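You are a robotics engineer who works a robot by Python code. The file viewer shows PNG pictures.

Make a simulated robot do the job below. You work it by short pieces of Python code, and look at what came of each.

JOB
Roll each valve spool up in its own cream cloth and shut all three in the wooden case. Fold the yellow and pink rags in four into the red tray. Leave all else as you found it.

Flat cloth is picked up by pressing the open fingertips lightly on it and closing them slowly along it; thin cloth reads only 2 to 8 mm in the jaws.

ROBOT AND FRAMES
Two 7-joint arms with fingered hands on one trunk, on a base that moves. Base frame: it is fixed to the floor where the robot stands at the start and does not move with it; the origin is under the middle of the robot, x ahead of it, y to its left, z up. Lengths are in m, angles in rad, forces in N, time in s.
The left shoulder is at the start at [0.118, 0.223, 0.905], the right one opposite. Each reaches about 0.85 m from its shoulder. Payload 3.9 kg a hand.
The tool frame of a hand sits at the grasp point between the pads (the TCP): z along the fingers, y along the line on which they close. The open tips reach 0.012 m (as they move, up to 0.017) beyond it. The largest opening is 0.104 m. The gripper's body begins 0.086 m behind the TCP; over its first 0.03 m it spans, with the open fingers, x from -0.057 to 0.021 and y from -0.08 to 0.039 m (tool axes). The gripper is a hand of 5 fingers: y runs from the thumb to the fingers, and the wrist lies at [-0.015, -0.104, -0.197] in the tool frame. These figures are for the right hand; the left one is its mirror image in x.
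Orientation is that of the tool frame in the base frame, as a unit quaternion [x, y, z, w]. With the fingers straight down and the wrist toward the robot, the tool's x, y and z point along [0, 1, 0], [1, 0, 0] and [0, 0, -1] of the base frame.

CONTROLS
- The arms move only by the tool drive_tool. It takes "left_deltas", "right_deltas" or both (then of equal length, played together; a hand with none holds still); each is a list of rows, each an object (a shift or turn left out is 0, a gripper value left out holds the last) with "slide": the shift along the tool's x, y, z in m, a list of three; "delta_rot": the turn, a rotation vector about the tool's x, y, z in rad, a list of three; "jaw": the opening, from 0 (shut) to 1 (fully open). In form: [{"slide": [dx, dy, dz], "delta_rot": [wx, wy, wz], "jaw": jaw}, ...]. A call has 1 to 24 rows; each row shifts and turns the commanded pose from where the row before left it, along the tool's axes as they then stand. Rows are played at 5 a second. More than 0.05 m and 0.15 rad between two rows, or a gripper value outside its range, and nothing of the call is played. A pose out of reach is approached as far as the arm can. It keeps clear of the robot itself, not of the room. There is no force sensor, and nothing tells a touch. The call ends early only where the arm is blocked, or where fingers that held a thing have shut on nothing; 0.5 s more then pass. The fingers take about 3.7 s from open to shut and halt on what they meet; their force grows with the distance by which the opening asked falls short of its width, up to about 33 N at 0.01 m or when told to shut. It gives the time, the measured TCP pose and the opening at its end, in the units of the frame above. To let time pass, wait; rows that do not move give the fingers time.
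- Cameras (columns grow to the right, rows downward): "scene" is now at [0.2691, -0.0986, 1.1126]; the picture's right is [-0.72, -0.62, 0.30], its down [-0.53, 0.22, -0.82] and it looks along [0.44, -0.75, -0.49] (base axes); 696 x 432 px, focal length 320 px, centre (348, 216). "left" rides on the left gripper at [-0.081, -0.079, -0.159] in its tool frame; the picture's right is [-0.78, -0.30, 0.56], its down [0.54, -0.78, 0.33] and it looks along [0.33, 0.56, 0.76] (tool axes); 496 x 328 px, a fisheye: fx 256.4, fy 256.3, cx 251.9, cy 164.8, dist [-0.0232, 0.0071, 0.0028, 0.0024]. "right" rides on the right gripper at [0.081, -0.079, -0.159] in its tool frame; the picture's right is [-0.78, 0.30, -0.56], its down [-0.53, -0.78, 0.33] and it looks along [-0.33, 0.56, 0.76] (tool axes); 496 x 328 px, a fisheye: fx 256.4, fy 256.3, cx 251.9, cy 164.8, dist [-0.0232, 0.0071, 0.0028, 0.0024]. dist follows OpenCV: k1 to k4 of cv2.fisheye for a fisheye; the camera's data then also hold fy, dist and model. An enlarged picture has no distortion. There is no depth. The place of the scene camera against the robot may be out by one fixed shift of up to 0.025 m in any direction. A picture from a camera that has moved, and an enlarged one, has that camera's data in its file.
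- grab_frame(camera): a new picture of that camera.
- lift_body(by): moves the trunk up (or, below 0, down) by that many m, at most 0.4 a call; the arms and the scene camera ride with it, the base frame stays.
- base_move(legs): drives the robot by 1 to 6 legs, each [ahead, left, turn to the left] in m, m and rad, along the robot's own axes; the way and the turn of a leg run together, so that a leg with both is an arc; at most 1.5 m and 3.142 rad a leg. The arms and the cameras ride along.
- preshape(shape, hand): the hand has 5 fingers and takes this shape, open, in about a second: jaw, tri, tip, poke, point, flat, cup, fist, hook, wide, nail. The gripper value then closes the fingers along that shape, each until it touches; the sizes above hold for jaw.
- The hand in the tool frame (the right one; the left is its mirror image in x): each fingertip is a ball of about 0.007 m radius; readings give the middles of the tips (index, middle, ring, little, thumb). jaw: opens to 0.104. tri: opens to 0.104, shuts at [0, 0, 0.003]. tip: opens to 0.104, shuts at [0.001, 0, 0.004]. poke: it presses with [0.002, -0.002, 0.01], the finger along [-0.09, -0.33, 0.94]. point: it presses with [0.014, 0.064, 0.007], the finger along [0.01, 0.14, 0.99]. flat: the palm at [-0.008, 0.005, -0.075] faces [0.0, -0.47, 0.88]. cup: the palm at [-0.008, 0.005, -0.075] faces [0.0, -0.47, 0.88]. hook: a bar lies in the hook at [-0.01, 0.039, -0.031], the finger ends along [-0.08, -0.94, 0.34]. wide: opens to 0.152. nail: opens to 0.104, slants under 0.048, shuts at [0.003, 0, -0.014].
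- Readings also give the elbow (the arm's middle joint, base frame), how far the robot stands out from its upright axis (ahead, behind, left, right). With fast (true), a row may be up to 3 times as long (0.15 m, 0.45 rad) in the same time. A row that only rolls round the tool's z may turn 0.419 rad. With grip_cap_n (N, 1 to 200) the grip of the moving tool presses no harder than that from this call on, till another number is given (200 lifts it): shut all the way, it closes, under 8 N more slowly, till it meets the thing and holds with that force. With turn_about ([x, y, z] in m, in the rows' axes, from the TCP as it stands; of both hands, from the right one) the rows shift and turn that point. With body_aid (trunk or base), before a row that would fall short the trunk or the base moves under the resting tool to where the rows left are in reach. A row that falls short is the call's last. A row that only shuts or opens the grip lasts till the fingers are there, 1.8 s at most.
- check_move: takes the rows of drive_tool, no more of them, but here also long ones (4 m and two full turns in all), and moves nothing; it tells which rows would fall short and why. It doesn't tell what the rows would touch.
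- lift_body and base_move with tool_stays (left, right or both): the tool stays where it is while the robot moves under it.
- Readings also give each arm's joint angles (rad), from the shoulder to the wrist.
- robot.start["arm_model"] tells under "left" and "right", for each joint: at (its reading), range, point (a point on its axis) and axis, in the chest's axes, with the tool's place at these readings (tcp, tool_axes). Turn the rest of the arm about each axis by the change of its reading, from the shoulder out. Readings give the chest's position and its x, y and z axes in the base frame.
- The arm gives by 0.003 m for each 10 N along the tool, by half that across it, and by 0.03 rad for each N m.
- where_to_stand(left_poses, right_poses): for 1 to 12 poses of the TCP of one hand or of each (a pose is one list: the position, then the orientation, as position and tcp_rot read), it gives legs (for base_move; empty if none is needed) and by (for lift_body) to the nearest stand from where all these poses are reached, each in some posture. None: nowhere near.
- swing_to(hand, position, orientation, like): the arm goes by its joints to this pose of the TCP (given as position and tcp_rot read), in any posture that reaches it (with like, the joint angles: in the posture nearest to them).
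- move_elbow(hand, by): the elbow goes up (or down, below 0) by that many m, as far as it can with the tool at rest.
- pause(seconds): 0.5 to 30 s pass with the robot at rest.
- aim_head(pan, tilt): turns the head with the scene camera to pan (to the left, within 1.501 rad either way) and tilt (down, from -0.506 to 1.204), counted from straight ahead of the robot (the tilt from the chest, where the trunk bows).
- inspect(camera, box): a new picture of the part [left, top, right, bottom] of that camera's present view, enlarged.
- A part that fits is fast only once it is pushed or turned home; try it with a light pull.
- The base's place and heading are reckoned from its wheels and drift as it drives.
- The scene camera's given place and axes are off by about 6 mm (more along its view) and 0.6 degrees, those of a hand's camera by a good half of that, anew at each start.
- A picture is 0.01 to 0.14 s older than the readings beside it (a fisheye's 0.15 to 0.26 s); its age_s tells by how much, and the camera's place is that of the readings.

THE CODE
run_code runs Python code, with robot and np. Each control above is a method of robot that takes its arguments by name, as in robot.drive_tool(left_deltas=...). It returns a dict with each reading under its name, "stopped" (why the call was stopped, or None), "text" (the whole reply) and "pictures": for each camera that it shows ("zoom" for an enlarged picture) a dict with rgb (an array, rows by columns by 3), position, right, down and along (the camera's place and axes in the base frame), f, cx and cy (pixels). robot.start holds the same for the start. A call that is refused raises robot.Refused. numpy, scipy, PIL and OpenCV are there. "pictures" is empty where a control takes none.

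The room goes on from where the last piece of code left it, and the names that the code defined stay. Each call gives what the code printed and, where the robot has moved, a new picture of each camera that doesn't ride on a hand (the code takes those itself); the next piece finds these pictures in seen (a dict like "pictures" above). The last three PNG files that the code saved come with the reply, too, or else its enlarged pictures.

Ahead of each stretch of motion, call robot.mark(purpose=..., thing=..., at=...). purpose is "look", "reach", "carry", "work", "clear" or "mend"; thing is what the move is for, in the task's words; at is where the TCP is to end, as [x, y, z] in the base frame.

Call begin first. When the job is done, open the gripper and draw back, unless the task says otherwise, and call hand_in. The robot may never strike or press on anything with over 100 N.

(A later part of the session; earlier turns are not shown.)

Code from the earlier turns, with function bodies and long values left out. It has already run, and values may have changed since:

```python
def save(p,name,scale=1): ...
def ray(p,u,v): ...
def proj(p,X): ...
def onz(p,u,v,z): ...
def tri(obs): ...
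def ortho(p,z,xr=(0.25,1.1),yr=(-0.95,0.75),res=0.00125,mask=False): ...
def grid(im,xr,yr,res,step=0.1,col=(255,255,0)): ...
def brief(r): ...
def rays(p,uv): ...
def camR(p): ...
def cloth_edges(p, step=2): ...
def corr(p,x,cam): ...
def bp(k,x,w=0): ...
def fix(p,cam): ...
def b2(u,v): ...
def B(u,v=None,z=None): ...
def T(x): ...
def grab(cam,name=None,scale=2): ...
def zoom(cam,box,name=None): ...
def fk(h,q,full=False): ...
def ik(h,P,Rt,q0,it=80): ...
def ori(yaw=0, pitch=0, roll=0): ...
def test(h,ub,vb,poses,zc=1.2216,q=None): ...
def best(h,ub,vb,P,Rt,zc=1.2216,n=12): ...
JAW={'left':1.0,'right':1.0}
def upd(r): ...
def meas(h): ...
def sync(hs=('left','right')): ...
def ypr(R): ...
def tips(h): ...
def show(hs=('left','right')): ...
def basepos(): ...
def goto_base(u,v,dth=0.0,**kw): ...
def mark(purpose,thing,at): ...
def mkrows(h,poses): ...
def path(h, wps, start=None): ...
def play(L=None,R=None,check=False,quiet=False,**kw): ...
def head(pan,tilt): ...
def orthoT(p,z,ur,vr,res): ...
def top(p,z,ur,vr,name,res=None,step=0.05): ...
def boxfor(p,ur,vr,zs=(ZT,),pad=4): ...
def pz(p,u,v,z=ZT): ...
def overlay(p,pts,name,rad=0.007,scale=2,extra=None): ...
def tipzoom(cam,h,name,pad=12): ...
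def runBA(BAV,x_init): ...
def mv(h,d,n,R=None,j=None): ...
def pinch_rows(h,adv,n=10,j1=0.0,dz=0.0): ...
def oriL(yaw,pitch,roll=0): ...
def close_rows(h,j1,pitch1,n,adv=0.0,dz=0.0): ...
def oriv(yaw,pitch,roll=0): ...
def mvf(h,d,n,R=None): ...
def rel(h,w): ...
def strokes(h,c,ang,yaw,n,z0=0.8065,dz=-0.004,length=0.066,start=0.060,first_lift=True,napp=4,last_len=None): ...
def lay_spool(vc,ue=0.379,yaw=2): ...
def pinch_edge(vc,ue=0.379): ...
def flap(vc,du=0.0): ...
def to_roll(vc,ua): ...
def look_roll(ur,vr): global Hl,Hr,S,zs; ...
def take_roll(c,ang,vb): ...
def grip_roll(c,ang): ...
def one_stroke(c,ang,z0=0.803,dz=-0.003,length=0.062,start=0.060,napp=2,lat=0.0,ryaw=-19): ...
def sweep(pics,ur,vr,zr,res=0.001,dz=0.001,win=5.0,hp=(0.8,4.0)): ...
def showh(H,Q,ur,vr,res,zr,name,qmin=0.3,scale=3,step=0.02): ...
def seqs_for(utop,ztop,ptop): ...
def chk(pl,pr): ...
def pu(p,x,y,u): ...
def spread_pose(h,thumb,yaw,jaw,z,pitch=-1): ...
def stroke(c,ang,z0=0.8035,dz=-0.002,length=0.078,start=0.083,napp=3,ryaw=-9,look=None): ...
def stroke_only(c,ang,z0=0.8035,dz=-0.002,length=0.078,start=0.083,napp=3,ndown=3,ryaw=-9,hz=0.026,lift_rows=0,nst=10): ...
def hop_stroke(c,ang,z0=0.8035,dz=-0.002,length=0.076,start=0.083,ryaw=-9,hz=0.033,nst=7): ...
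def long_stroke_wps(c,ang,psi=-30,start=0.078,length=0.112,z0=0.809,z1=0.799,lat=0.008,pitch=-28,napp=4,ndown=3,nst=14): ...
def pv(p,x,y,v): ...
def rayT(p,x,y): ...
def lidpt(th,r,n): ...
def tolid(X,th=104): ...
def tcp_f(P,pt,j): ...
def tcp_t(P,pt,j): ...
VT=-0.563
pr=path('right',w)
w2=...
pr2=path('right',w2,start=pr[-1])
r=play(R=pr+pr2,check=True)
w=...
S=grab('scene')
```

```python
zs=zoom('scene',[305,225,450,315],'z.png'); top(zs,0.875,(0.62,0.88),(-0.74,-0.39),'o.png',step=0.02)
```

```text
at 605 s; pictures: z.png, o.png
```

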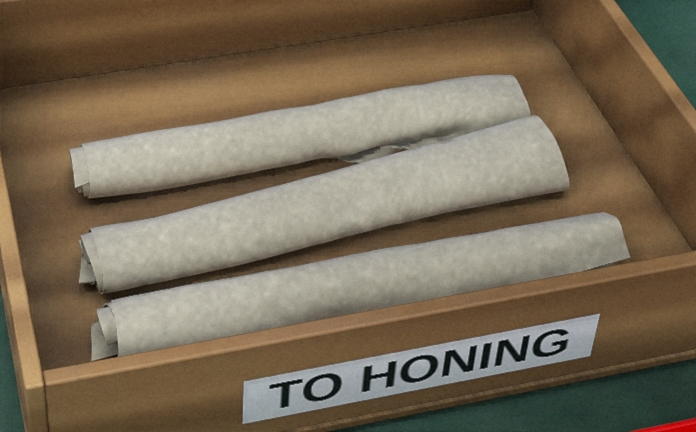

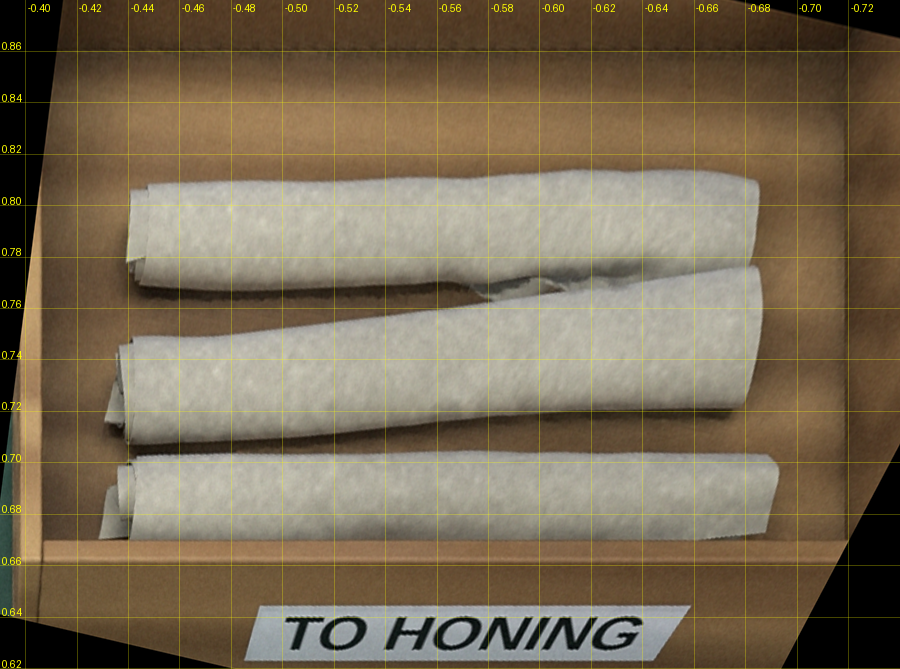

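```python
w=[(*tcp_t(lidpt(th,0.2685,-0.003),pt,j),n) for th,pt,j,n in [(58,-34,0.11,3),(47,-41,0.14,3),(36,-47,0.22,3),(25,-52,0.30,3),(15,-55,0.34,3),(7,-56,0.36,3)]]
pr=path('right',w); r=play(R=pr,check=True)
if 'every row' in r['text']:
    play(R=pr); print([tolid(t,7) for t in tips('right')])
    pR=grab('right','r.png'); S=grab('scene'); zs=zoom('scene',boxfor(S,(0.55,0.90),(-0.76,-0.38),(0.86,1.0)),'z.png')
```

```text
right rows 18 max step 0.019 rot 0.044
every row is in reach
right fingertips at the last pose, as now bent (base frame): [[0.715, -0.461, 0.984], [0.718, -0.478, 0.984], [0.718, -0.495, 0.988], [0.711, -0.511, 0.996], [0.7, -0.47, 0.963]]
right P [ 0.6313 -0.5634  0.9763] ypr [  0.6 -55.7  -0.3] gap 0.0383 dev [-1.3 -0.4  0.7] [-0.2  0.3  0.4] q [0.707, 1.014, -1.342, 2.098, -0.82, -1.124, 1.838] elbow [ 0.27 -0.83  1.08]
t 608.9 stopped None
[(np.float64(0.2457), np.float64(0.0442), np.float64(-0.5562)), (np.float64(0.2454), np.float64(0.0432), np.float64(-0.5741)), (np.float64(0.249), np.float64(0.0456), np.float64(-0.591)), (np.float64(0.2584), np.float64(0.0532), np.float64(-0.6049)), (np.float64(0.2701), np.float64(-0.0023), np.float64(-0.563))]
at 609 s; pictures: scene, r.png, z.png
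```

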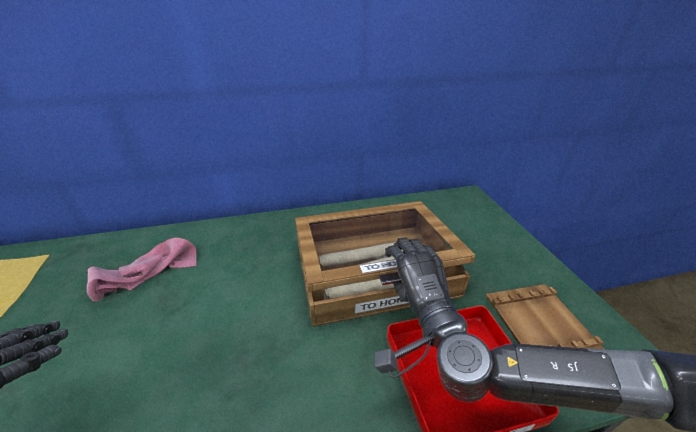

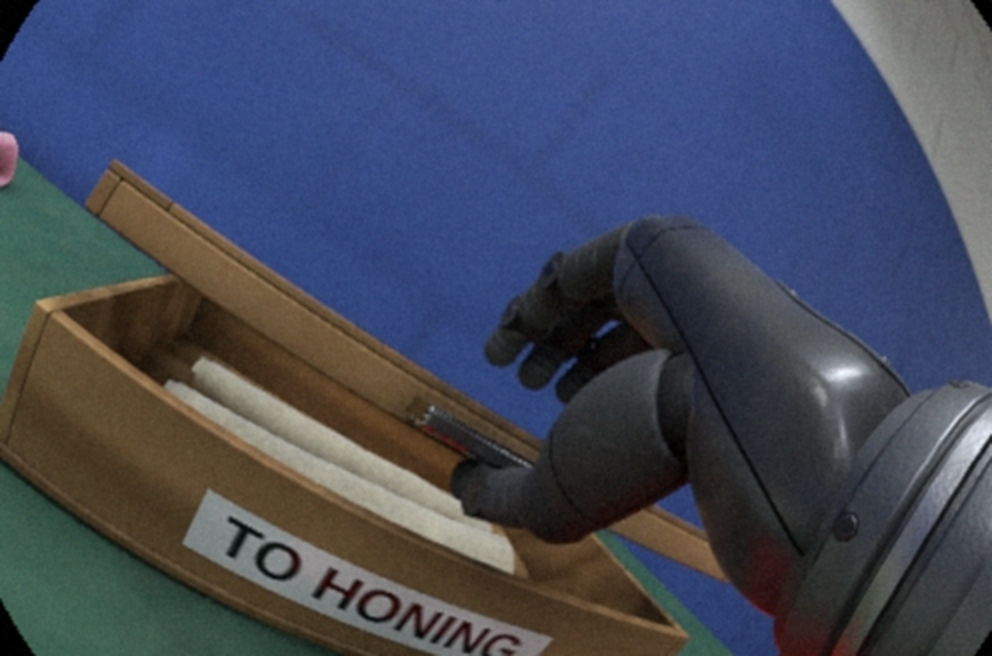

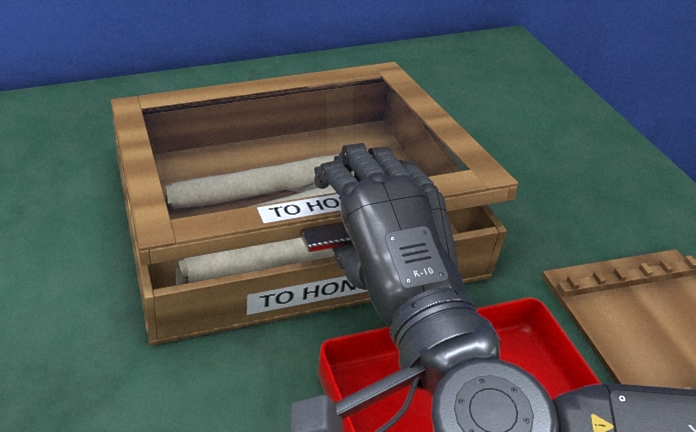

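```python
w=[(*tcp_t(lidpt(1.5,0.270,-0.003),-55,0.38),4),(*tcp_t(lidpt(0,0.2715,-0.007),-55,0.42),3)]
play(R=path('right',w)); 
pR=grab('right','r.png')
mark('clear','lid of the wooden case',(0.52,-0.55,1.0))
w=[(*tcp_t(lidpt(0,0.297,-0.007),-54,0.46),3),((0.565,-0.56,0.985),ori(0,-38),0.46,4),((0.52,-0.55,1.0),ori(8,-8),0.46,7)]
play(R=path('right',w))
S=grab('scene'); zs=zoom('scene',boxfor(S,(0.58,0.90),(-0.76,-0.38),(0.85,0.96)),'z.png'); pR=grab('right','r2.png')
```

```text
right P [ 0.6284 -0.5634  0.9473] ypr [  0.4 -55.6  -0.1] gap 0.0418 dev [-1.8 -0.4  6.1] [-0.  -0.6  0.3] q [0.653, 0.983, -1.349, 2.03, -0.899, -1.117, 1.897] elbow [ 0.26 -0.83  1.07]
t 610.8 stopped None
right P [ 0.52   -0.5507  1.0004] ypr [ 8.1 -8.2 -0.2] gap 0.0476 dev [-0.  -0.7  0.4] [-0.2 -0.2  0.1] q [1.108, 1.173, -1.222, 2.436, 0.672, -1.292, 1.161] elbow [ 0.27 -0.86  1.16]
t 614.8 stopped None
at 615 s; pictures: scene, r.png, z.png, r2.png
```

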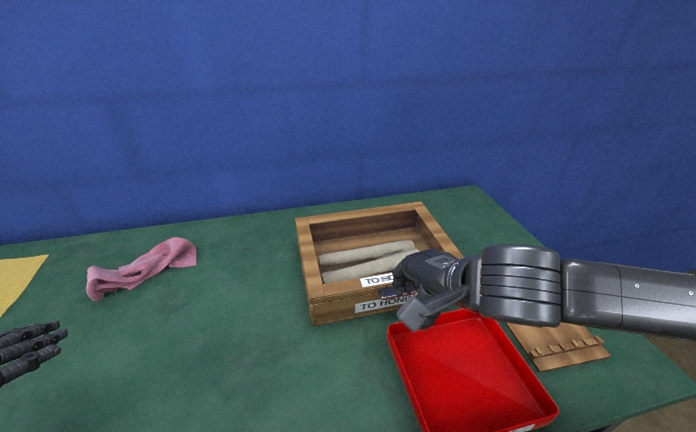

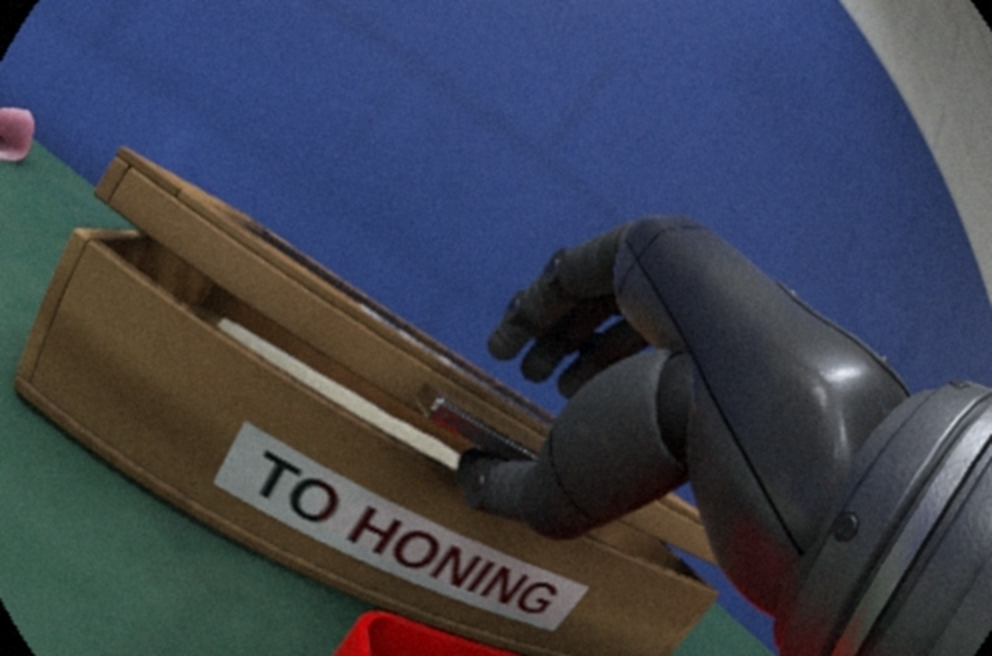

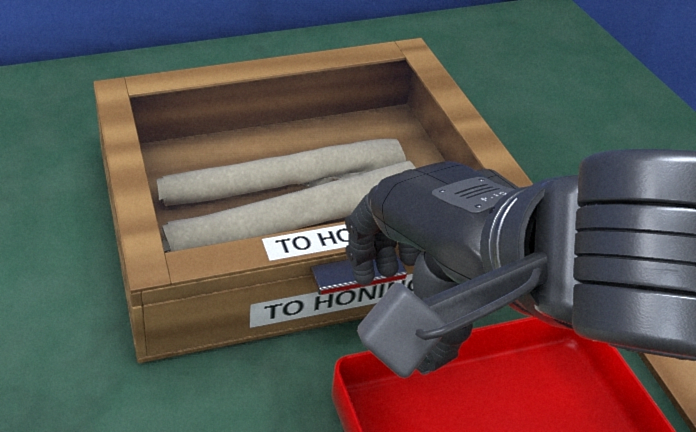

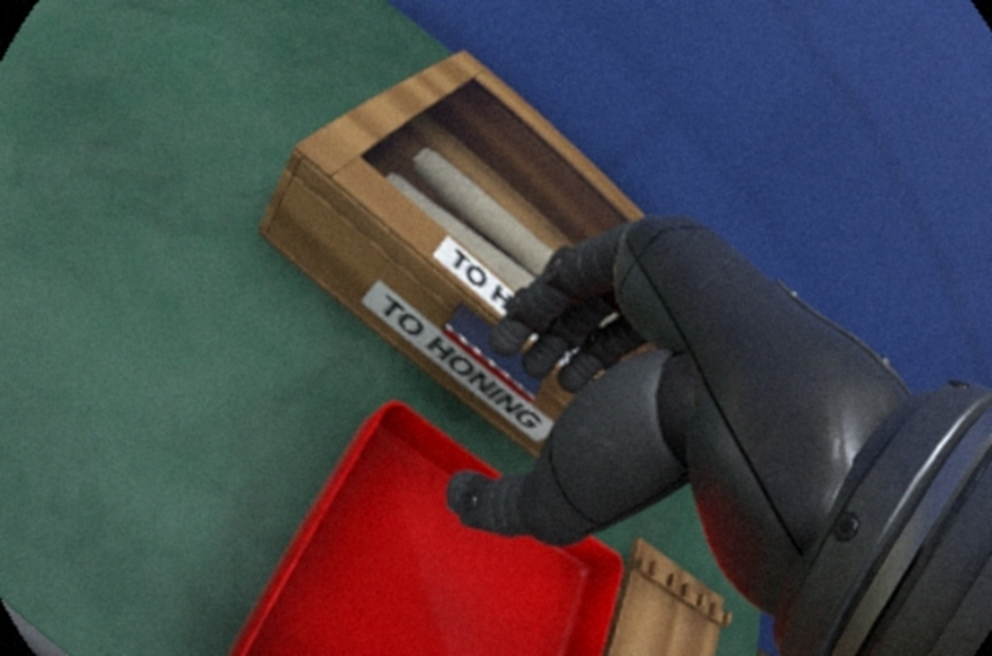

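```python
S=grab('scene'); pinkA=zoom('scene',boxfor(S,(0.76,1.0),(-0.17,0.13),(0.85,0.89)),'pa.png')
print('case corners',np.round(pz(S,311,325,0.852),3))
for nm,xy in [('tray FL',(388,325)),('tray FR',(487,306)),('tray NR',(560,411))]: print(nm,np.round(pz(S,*xy,0.889),3))
mark('reach','yellow rag',(0.74,0.27,0.86))
goto_base(0.12,0.28)
head(0.12,0.88)
upd(robot.preshape(shape='jaw',hand='left')); JAW['left']=1.0
show()
S=grab('scene'); ur=(0.66,1.02);vr=(0.19,0.56)
zs=zoom('scene',boxfor(S,ur,vr,(0.85,0.86)),'z.png'); top(zs,0.853,ur,vr,'o.png',step=0.02)
```

```text
case corners [ 0.632 -0.394  0.852]
tray FL [ 0.572 -0.536  0.889]
tray FR [ 0.569 -0.747  0.889]
tray NR [ 0.367 -0.743  0.889]
base (array([0.1171, 0.2826]), 0.006000000000000005) None
left P [0.4831 0.6184 0.9849] ypr [-15.1  -4.6   0. ] gap 0.0969 dev [-0.1 -0.5  0.1] [0. 0. 0.] q [0.826, 1.653, -1.033, 2.309, 1.052, -0.733, 0.634] elbow [0.13 0.83 1.24]
right P [0.5123 0.0771 1.0003] ypr [ 8.2 -8.2 -0.2] gap 0.0476 dev [-0.1 -0.4 -0.1] [0. 0. 0.] q [1.108, 1.173, -1.222, 2.435, 0.672, -1.292, 1.161] elbow [ 0.26 -0.23  1.16]
t 621.3 stopped None
at 622 s; pictures: scene, pa.png, z.png, o.png
```

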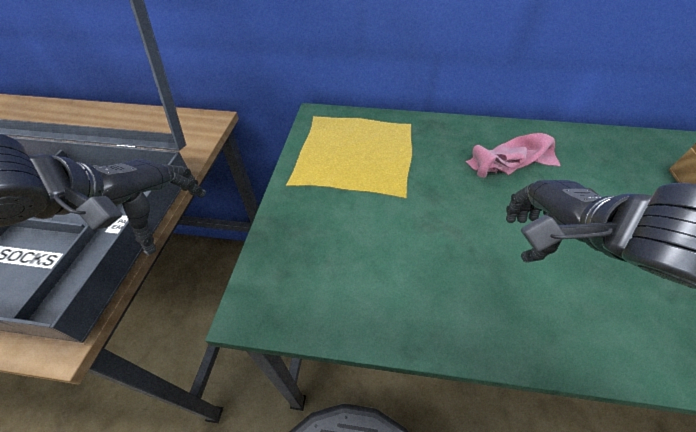

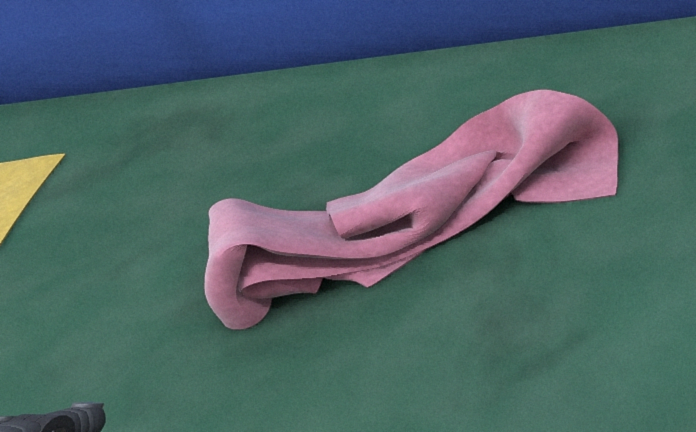

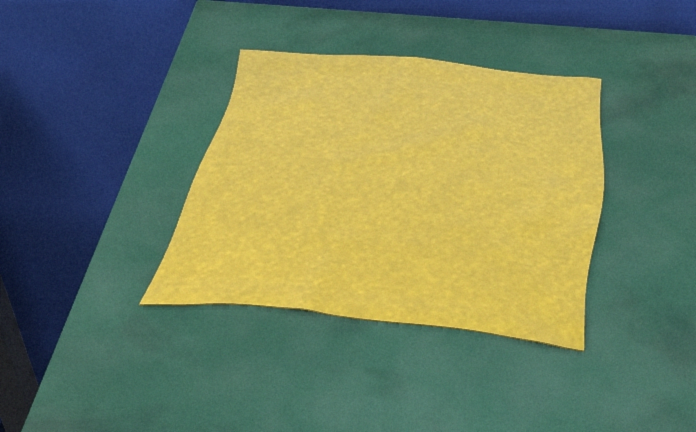

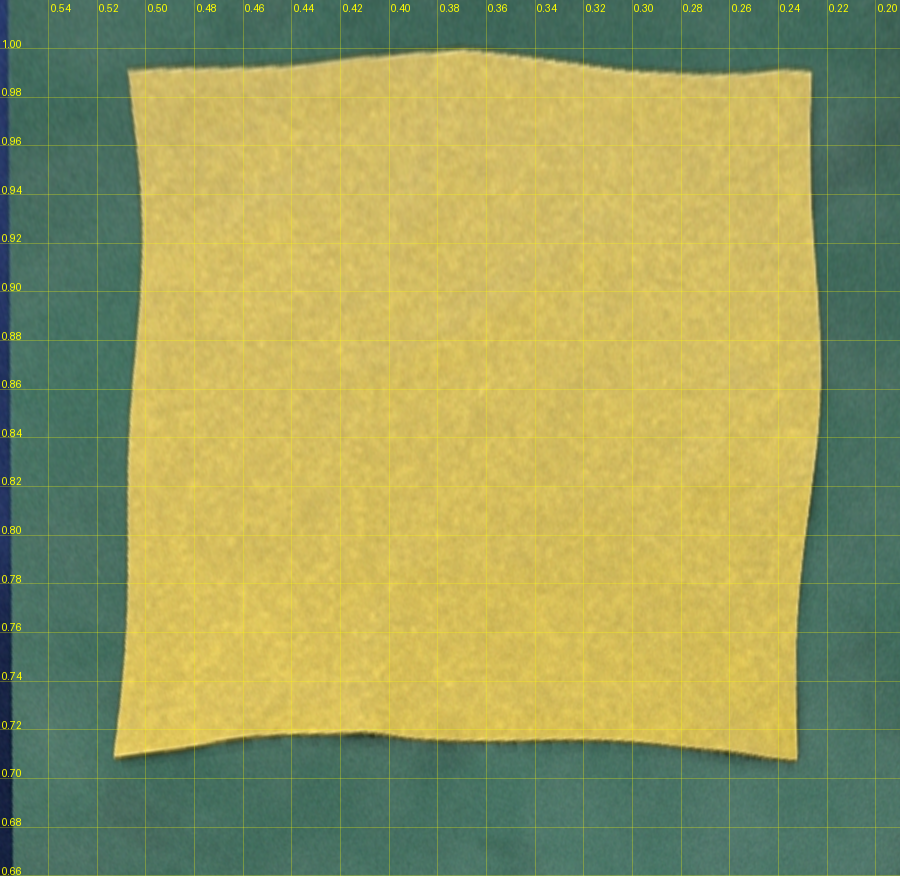

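```python
sync()
mark('reach','yellow rag, near corners',(0.755,0.262,0.859))
pr=path('right',[((0.70,0.225,0.92),ori(10,-4),0.36,8),((0.755,0.262,0.878),ori(10,-1.5),0.35,4),((0.755,0.262,0.8595),ori(10,-1.5),0.35,3)])
pl=path('left',[((0.70,0.51,0.92),ori(-10,-4),0.48,8),((0.756,0.480,0.878),ori(-10,-1.5),0.35,4),((0.756,0.480,0.8595),ori(-10,-1.5),0.35,3)])
pr2=path('right',[((0.478,0.202,0.8595),ori(10,-1.5),0.35,14)],start=pr[-1]); pl2=path('left',[((0.479,0.420,0.8595),ori(-10,-1.5),0.35,14)],start=pl[-1])
if chk(pl+pl2,pr+pr2):
    play(L=pl,R=pr); print(np.round(tips('left'),3),np.round(tips('right'),3))
    mark('work','yellow rag, slid nearer',(0.478,0.202,0.8595))
    play(L=pl2,R=pr2)
    S=grab('scene'); ur=(0.38,0.78);vr=(0.12,0.50)
    zs=zoom('scene',boxfor(S,ur,vr,(0.85,0.86)),'z.png'); top(zs,0.853,ur,vr,'o.png',step=0.02)
```

```text
every row is in reach
left P [0.7572 0.4801 0.8621] ypr [-10.   -1.5  -0.2] gap 0.0365 dev [1.2 0.1 2.6] [-0.2 -0.  -0. ] q [1.037, 0.525, -1.108, 1.175, 0.794, -0.915, 0.471] elbow [0.38 0.66 1.08]
right P [0.7567 0.2632 0.863 ] ypr [10.2 -1.6 -0. ] gap 0.0365 dev [1.7 1.2 3.5] [ 0.  -0.1  0.2] q [1.164, 0.178, -1.34, 1.019, 0.674, -0.963, 0.808] elbow [0.43 0.02 1.09]
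t 625.2 stopped None
[[0.781 0.47  0.859]
 [0.784 0.487 0.859]
 [0.788 0.503 0.863]
 [0.792 0.517 0.874]
 [0.732 0.486 0.858]] [[0.78  0.273 0.86 ]
 [0.784 0.256 0.86 ]
 [0.787 0.241 0.865]
 [0.791 0.225 0.876]
 [0.731 0.258 0.858]]
left P [0.4809 0.4192 0.8624] ypr [-10.   -1.6  -0.3] gap 0.0377 dev [ 1.9 -0.8  2.9] [-0.3 -0.1 -0. ] q [0.66, 0.845, -1.192, 2.283, 0.297, -1.363, 1.143] elbow [0.27 0.74 1.04]
right P [0.4801 0.2028 0.8634] ypr [10.  -1.7  0.1] gap 0.0354 dev [2.1 0.8 3.9] [ 0.2 -0.2 -0. ] q [0.88, 0.689, -1.45, 2.239, 0.284, -1.466, 1.34] elbow [ 0.34 -0.13  1.05]
t 628.6 stopped None
at 629 s; pictures: scene, z.png, o.png
```

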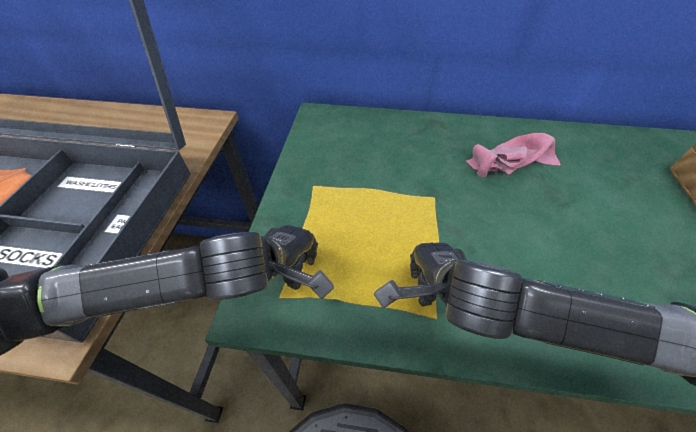

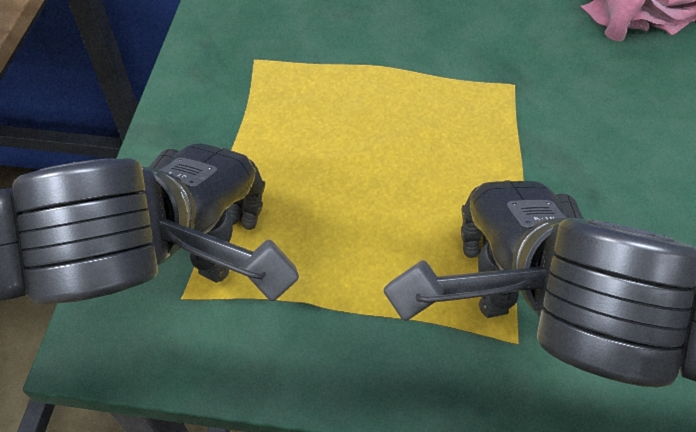

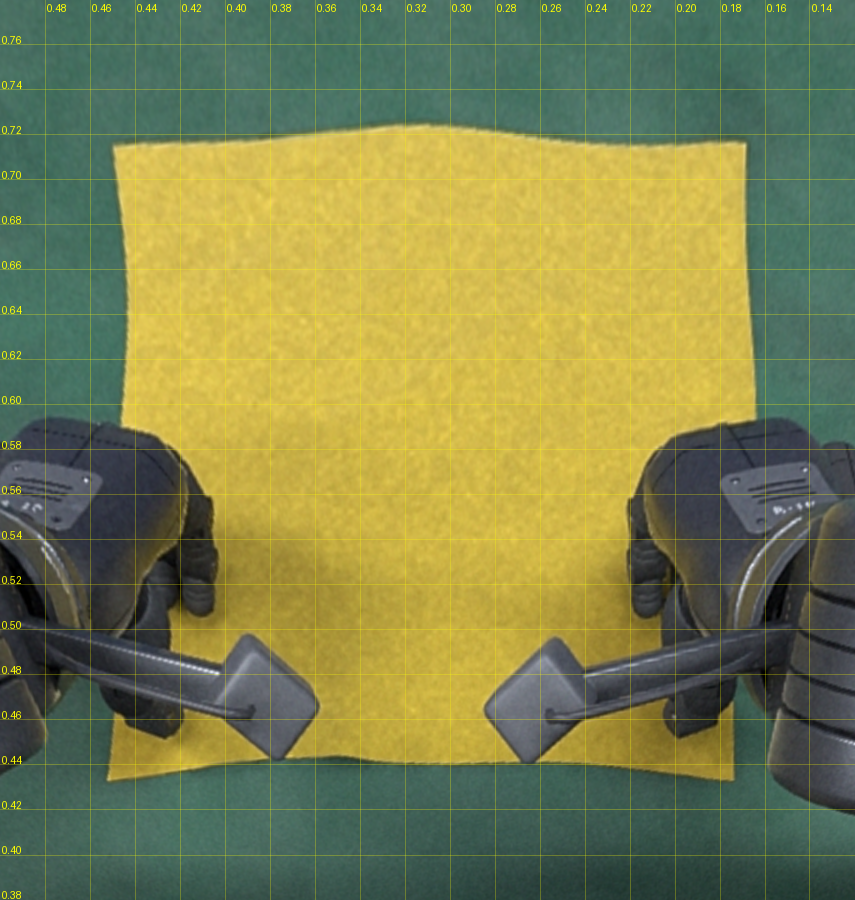

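```python
uc,vc=0.5755,0.311
mark('reach','yellow rag, middle line',(uc,vc-0.109,0.8583))
pr=path('right',[((0.484,0.202,0.879),ori(10,-1.5),0.36,3),((uc-0.004,vc-0.109,0.879),ori(8,-2),0.38,5),((uc,vc-0.109,0.8583),ori(8,-2),0.38,4)])
pl=path('left',[((0.485,0.420,0.879),ori(-10,-1.5),0.36,3),((uc-0.004,vc+0.109,0.879),ori(-8,-2),0.38,5),((uc,vc+0.109,0.8583),ori(-8,-2),0.38,4)])
if chk(pl,pr):
    play(L=pl,R=pr); print(np.round(tips('left'),4),np.round(tips('right'),4))
    S=grab('scene'); zs0=zoom('scene',boxfor(S,ur,vr,(0.85,0.86))); top(zs0,0.853,ur,vr,'o0.png',step=0.02)
    mark('work','yellow rag, first fold',(0.44,vc-0.109,0.868))
    L=close_rows('left',0.0,-5,12,dz=-0.0007);R_=close_rows('right',0.0,-5,12,dz=-0.0007)
    play(L=L+L[-1:]*2,R=R_+R_[-1:]*2,grip_cap_n=20)
    S=grab('scene'); zs=zoom('scene',boxfor(S,ur,vr,(0.85,0.86))); top(zs,0.853,ur,vr,'o.png',step=0.02); pR=grab('right','r.png')
```

```text
every row is in reach
left P [0.5755 0.4196 0.8627] ypr [-7.9 -1.9  0.2] gap 0.0389 dev [-0.  -0.4  4.4] [0.3 0.1 0.1] q [0.784, 0.724, -1.145, 1.976, 0.417, -1.271, 1.021] elbow [0.31 0.71 1.04]
right P [0.576  0.2028 0.863 ] ypr [ 8.3 -1.7 -0. ] gap 0.0389 dev [0.5 0.8 4.7] [-0.   0.3  0.3] q [0.979, 0.614, -1.388, 1.93, 0.426, -1.3, 1.216] elbow [ 0.36 -0.11  1.07]
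t 631.5 stopped None
[[0.6005 0.4104 0.8588]
 [0.6032 0.4266 0.8592]
 [0.6062 0.4442 0.8647]
 [0.6096 0.4586 0.876 ]
 [0.549  0.4237 0.859 ]] [[0.602  0.2127 0.8595]
 [0.6047 0.1961 0.8598]
 [0.6075 0.1805 0.8638]
 [0.6105 0.1648 0.8758]
 [0.5493 0.1981 0.8598]]
left P [0.5765 0.4188 0.8606] ypr [-8.1 -5.1 -0.2] gap 0.0038 dev [ 1.  -1.2  3. ] [-0.3 -0.1 -0.2] q [0.752, 0.738, -1.145, 1.995, 0.344, -1.225, 1.049] elbow [0.31 0.71 1.04]
right P [0.5768 0.2032 0.863 ] ypr [ 8.  -5.3  0.2] gap 0.0 dev [1.3 1.2 5.4] [ 0.3 -0.2  0.1] q [0.951, 0.627, -1.395, 1.957, 0.333, -1.288, 1.255] elbow [ 0.36 -0.12  1.06]
t 634.9 stopped None
at 635 s; pictures: scene, o0.png, o.png, r.png
```

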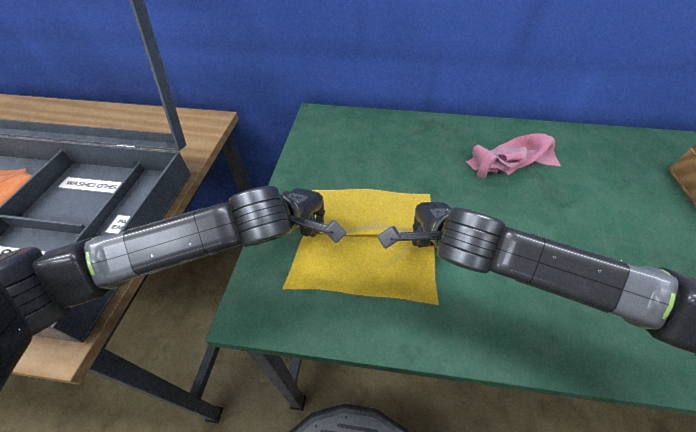

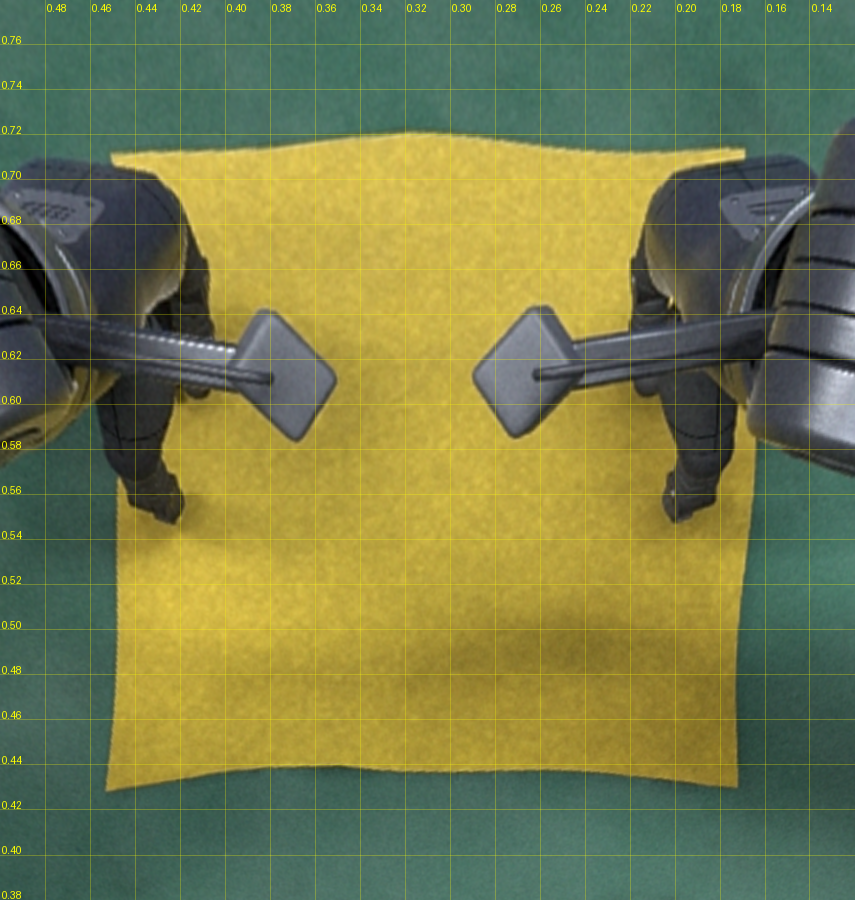

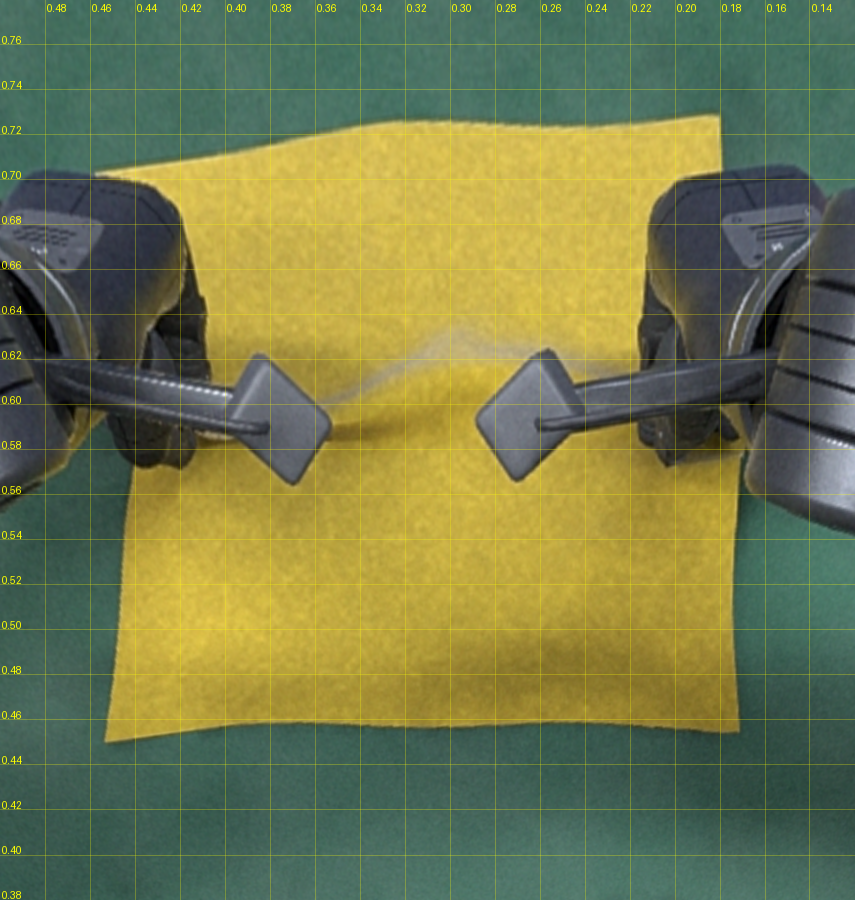

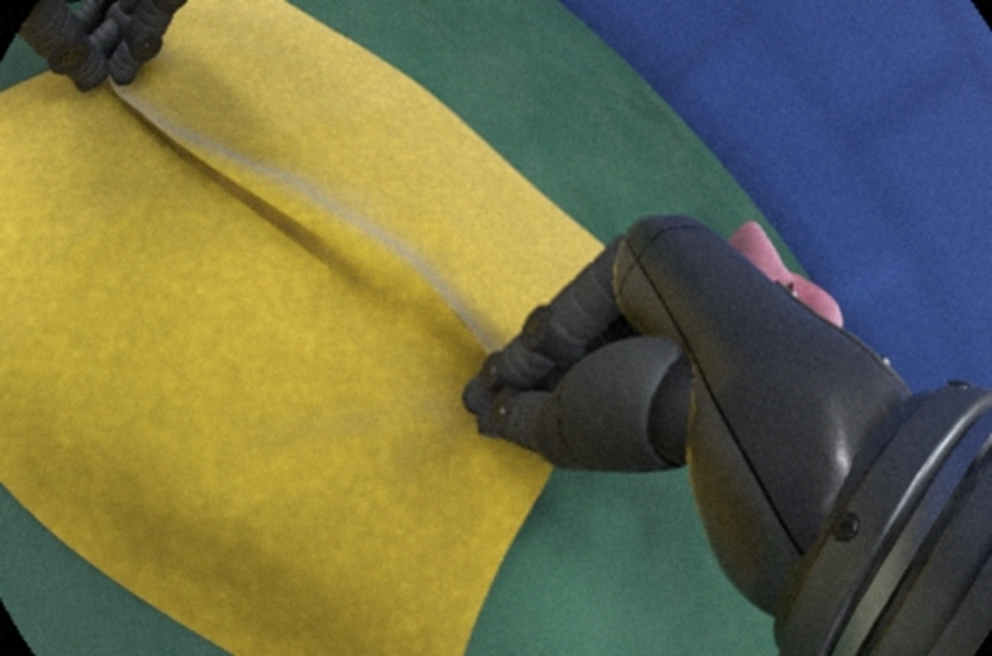

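```python
mark('mend','yellow rag, middle line, right pinch again',(0.595,0.203,0.8583))
pr=path('right',[((0.577,0.203,0.872),ori(8,-3),0.05,2),((0.595,0.204,0.882),ori(8,-1),0.40,7)])
play(R=pr)
S=grab('scene'); zs=zoom('scene',boxfor(S,ur,vr,(0.85,0.86))); top(zs,0.853,ur,vr,'o.png',step=0.02); pR=grab('right','r.png'); pL=grab('left','l.png')
```

```text
right P [0.5951 0.2038 0.8819] ypr [ 8.  -1.1 -0.1] gap 0.0406 dev [ 0.1 -0.2 -0.1] [-0.1 -0.1  0. ] q [1.038, 0.597, -1.37, 1.89, 0.503, -1.312, 1.178] elbow [ 0.38 -0.11  1.08]
t 638.3 stopped None
at 638 s; pictures: scene, o.png, r.png, l.png
```

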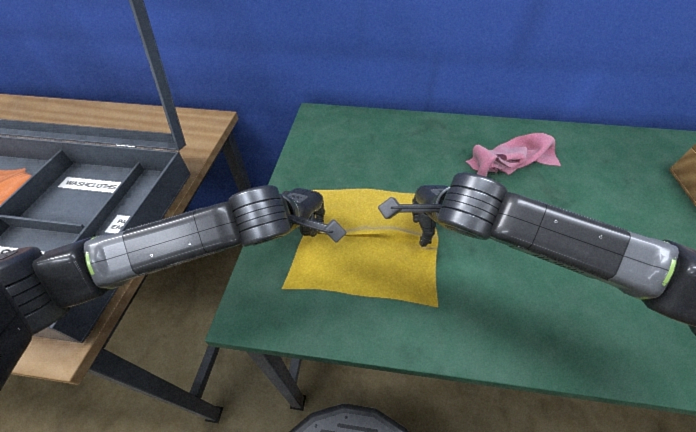

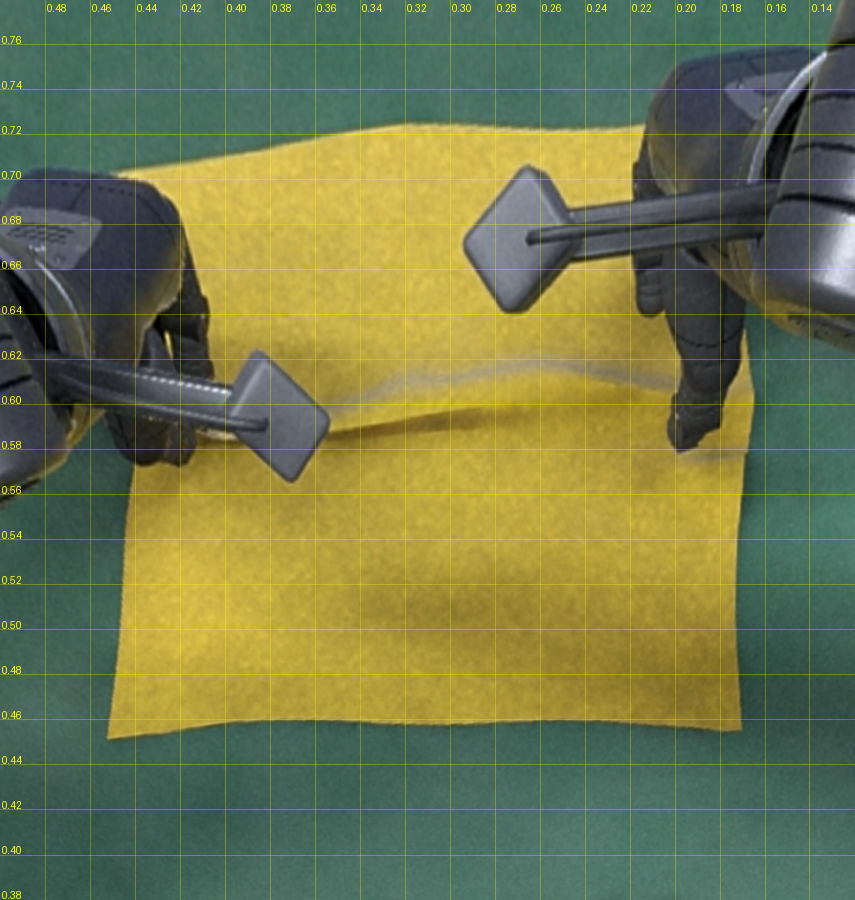

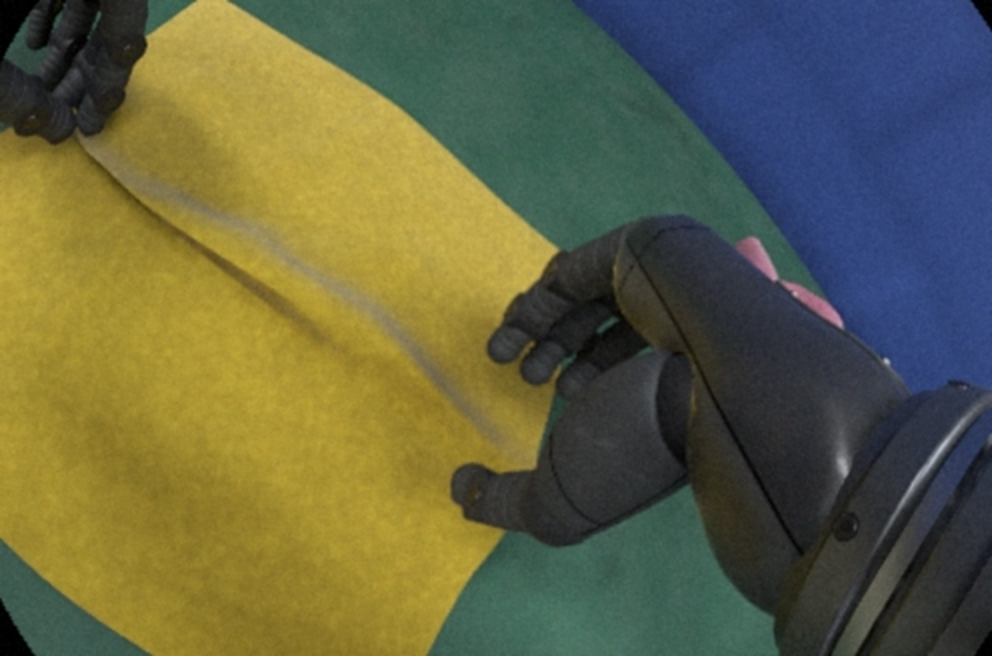

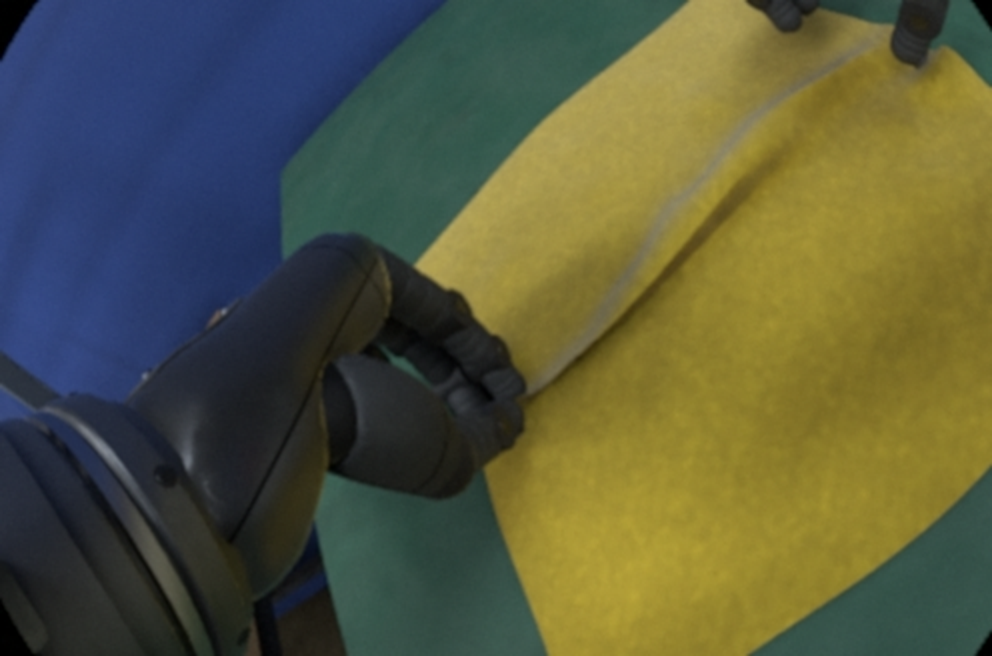

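```python
play(R=path('right',[((0.592,0.203,0.8583),ori(6,-1),0.42,4)]))
R_=close_rows('right',0.0,-3,13,dz=-0.0007)
play(R=R_+R_[-1:]*2,grip_cap_n=20); print(np.round(tips('left'),4),np.round(tips('right'),4))
S=grab('scene'); zs=zoom('scene',boxfor(S,ur,vr,(0.85,0.86))); top(zs,0.853,ur,vr,'o.png',step=0.02); pR=grab('right','r.png'); pL=grab('left','l.png')
```

```text
right P [0.5921 0.2036 0.8623] ypr [ 6.2 -1.1  0. ] gap 0.0435 dev [0.1 0.6 4. ] [ 0.  -0.1  0.2] q [0.997, 0.585, -1.379, 1.868, 0.45, -1.306, 1.216] elbow [ 0.37 -0.1   1.07]
t 639.3 stopped None
right P [0.5927 0.203  0.8611] ypr [ 6.  -3.   0.2] gap 0.0058 dev [0.7 0.  3.5] [ 0.2 -0.  -0. ] q [0.979, 0.593, -1.382, 1.883, 0.396, -1.293, 1.241] elbow [ 0.37 -0.11  1.06]
t 642.8 stopped None
[[0.5848 0.4108 0.8574]
 [0.5831 0.4293 0.8594]
 [0.5844 0.4469 0.8599]
 [0.5879 0.4607 0.8734]
 [0.5746 0.4185 0.8607]] [[0.6016 0.2096 0.8578]
 [0.5993 0.1932 0.8593]
 [0.6003 0.1757 0.8613]
 [0.6036 0.1617 0.8737]
 [0.5899 0.204  0.8614]]
at 643 s; pictures: scene, o.png, r.png, l.png
```

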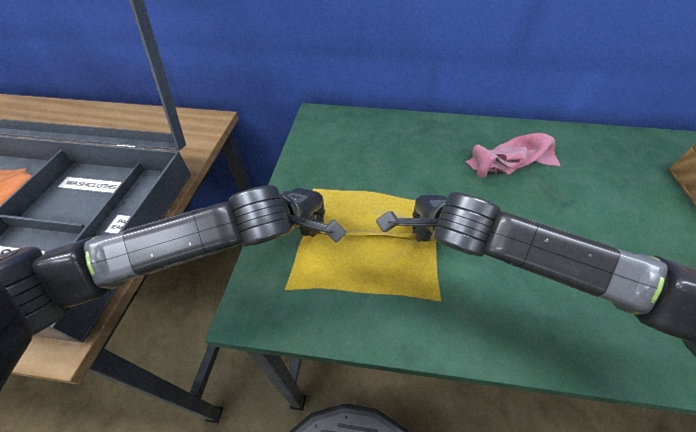

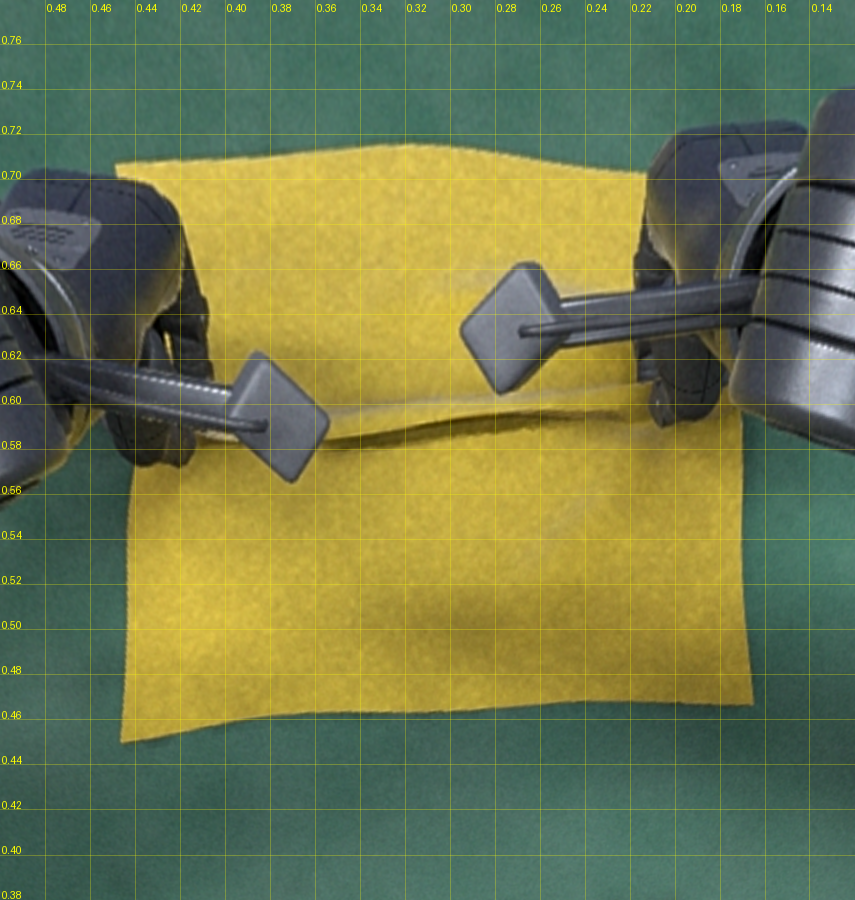

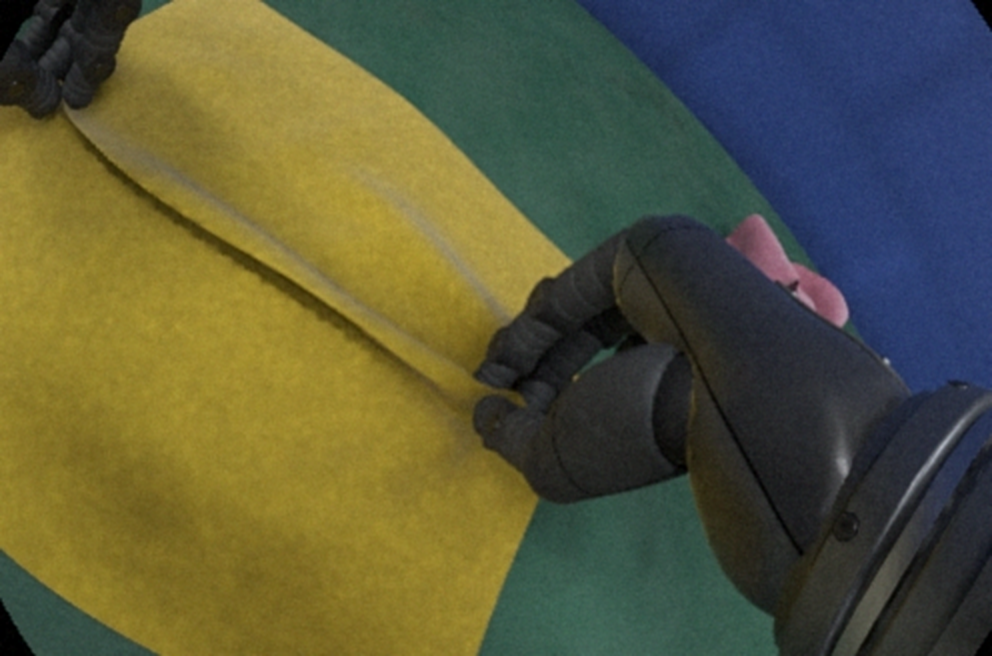

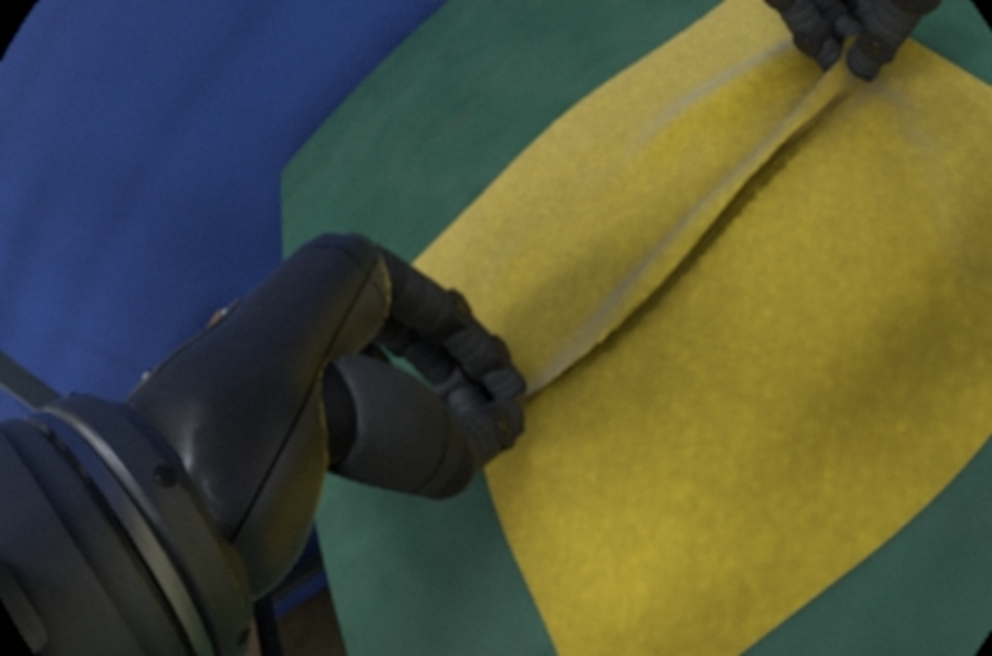

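```python
mark('work','yellow rag, first fold',(0.585,0.202,1.01))
pr=path('right',[((0.591,0.203,0.885),ori(7,-2),0,4),((0.586,0.202,0.96),ori(8,0),0,6),((0.585,0.202,1.012),ori(8,0),0,5)])
pl=path('left',[((0.578,0.420,0.885),ori(-8,-3),0,4),((0.584,0.420,0.96),ori(-8,0),0,6),((0.585,0.420,1.012),ori(-8,0),0,5)])
if chk(pl,pr):
    play(L=pl,R=pr)
    S=grab('scene'); zs=zoom('scene',boxfor(S,(0.54,0.64),(0.14,0.48),(0.85,1.03)),'z.png'); pR=grab('right','r.png'); pL=grab('left','l.png')
```

```text
every row is in reach
left P [0.5863 0.4208 1.0108] ypr [-8.1 -0.2  0. ] gap 0.0041 dev [ 1.3  0.8 -1.2] [-0.  -0.2 -0.1] q [1.065, 0.705, -0.983, 2.066, 0.768, -1.587, 0.941] elbow [0.36 0.71 1.1 ]
right P [0.5857 0.2021 1.0105] ypr [7.9 0.1 0.2] gap 0.0032 dev [ 0.7  0.1 -1.5] [ 0.2  0.2 -0.1] q [1.25, 0.606, -1.222, 2.023, 0.791, -1.564, 1.136] elbow [ 0.4  -0.11  1.14]
t 646.9 stopped None
at 648 s; pictures: scene, z.png, r.png, l.png
```

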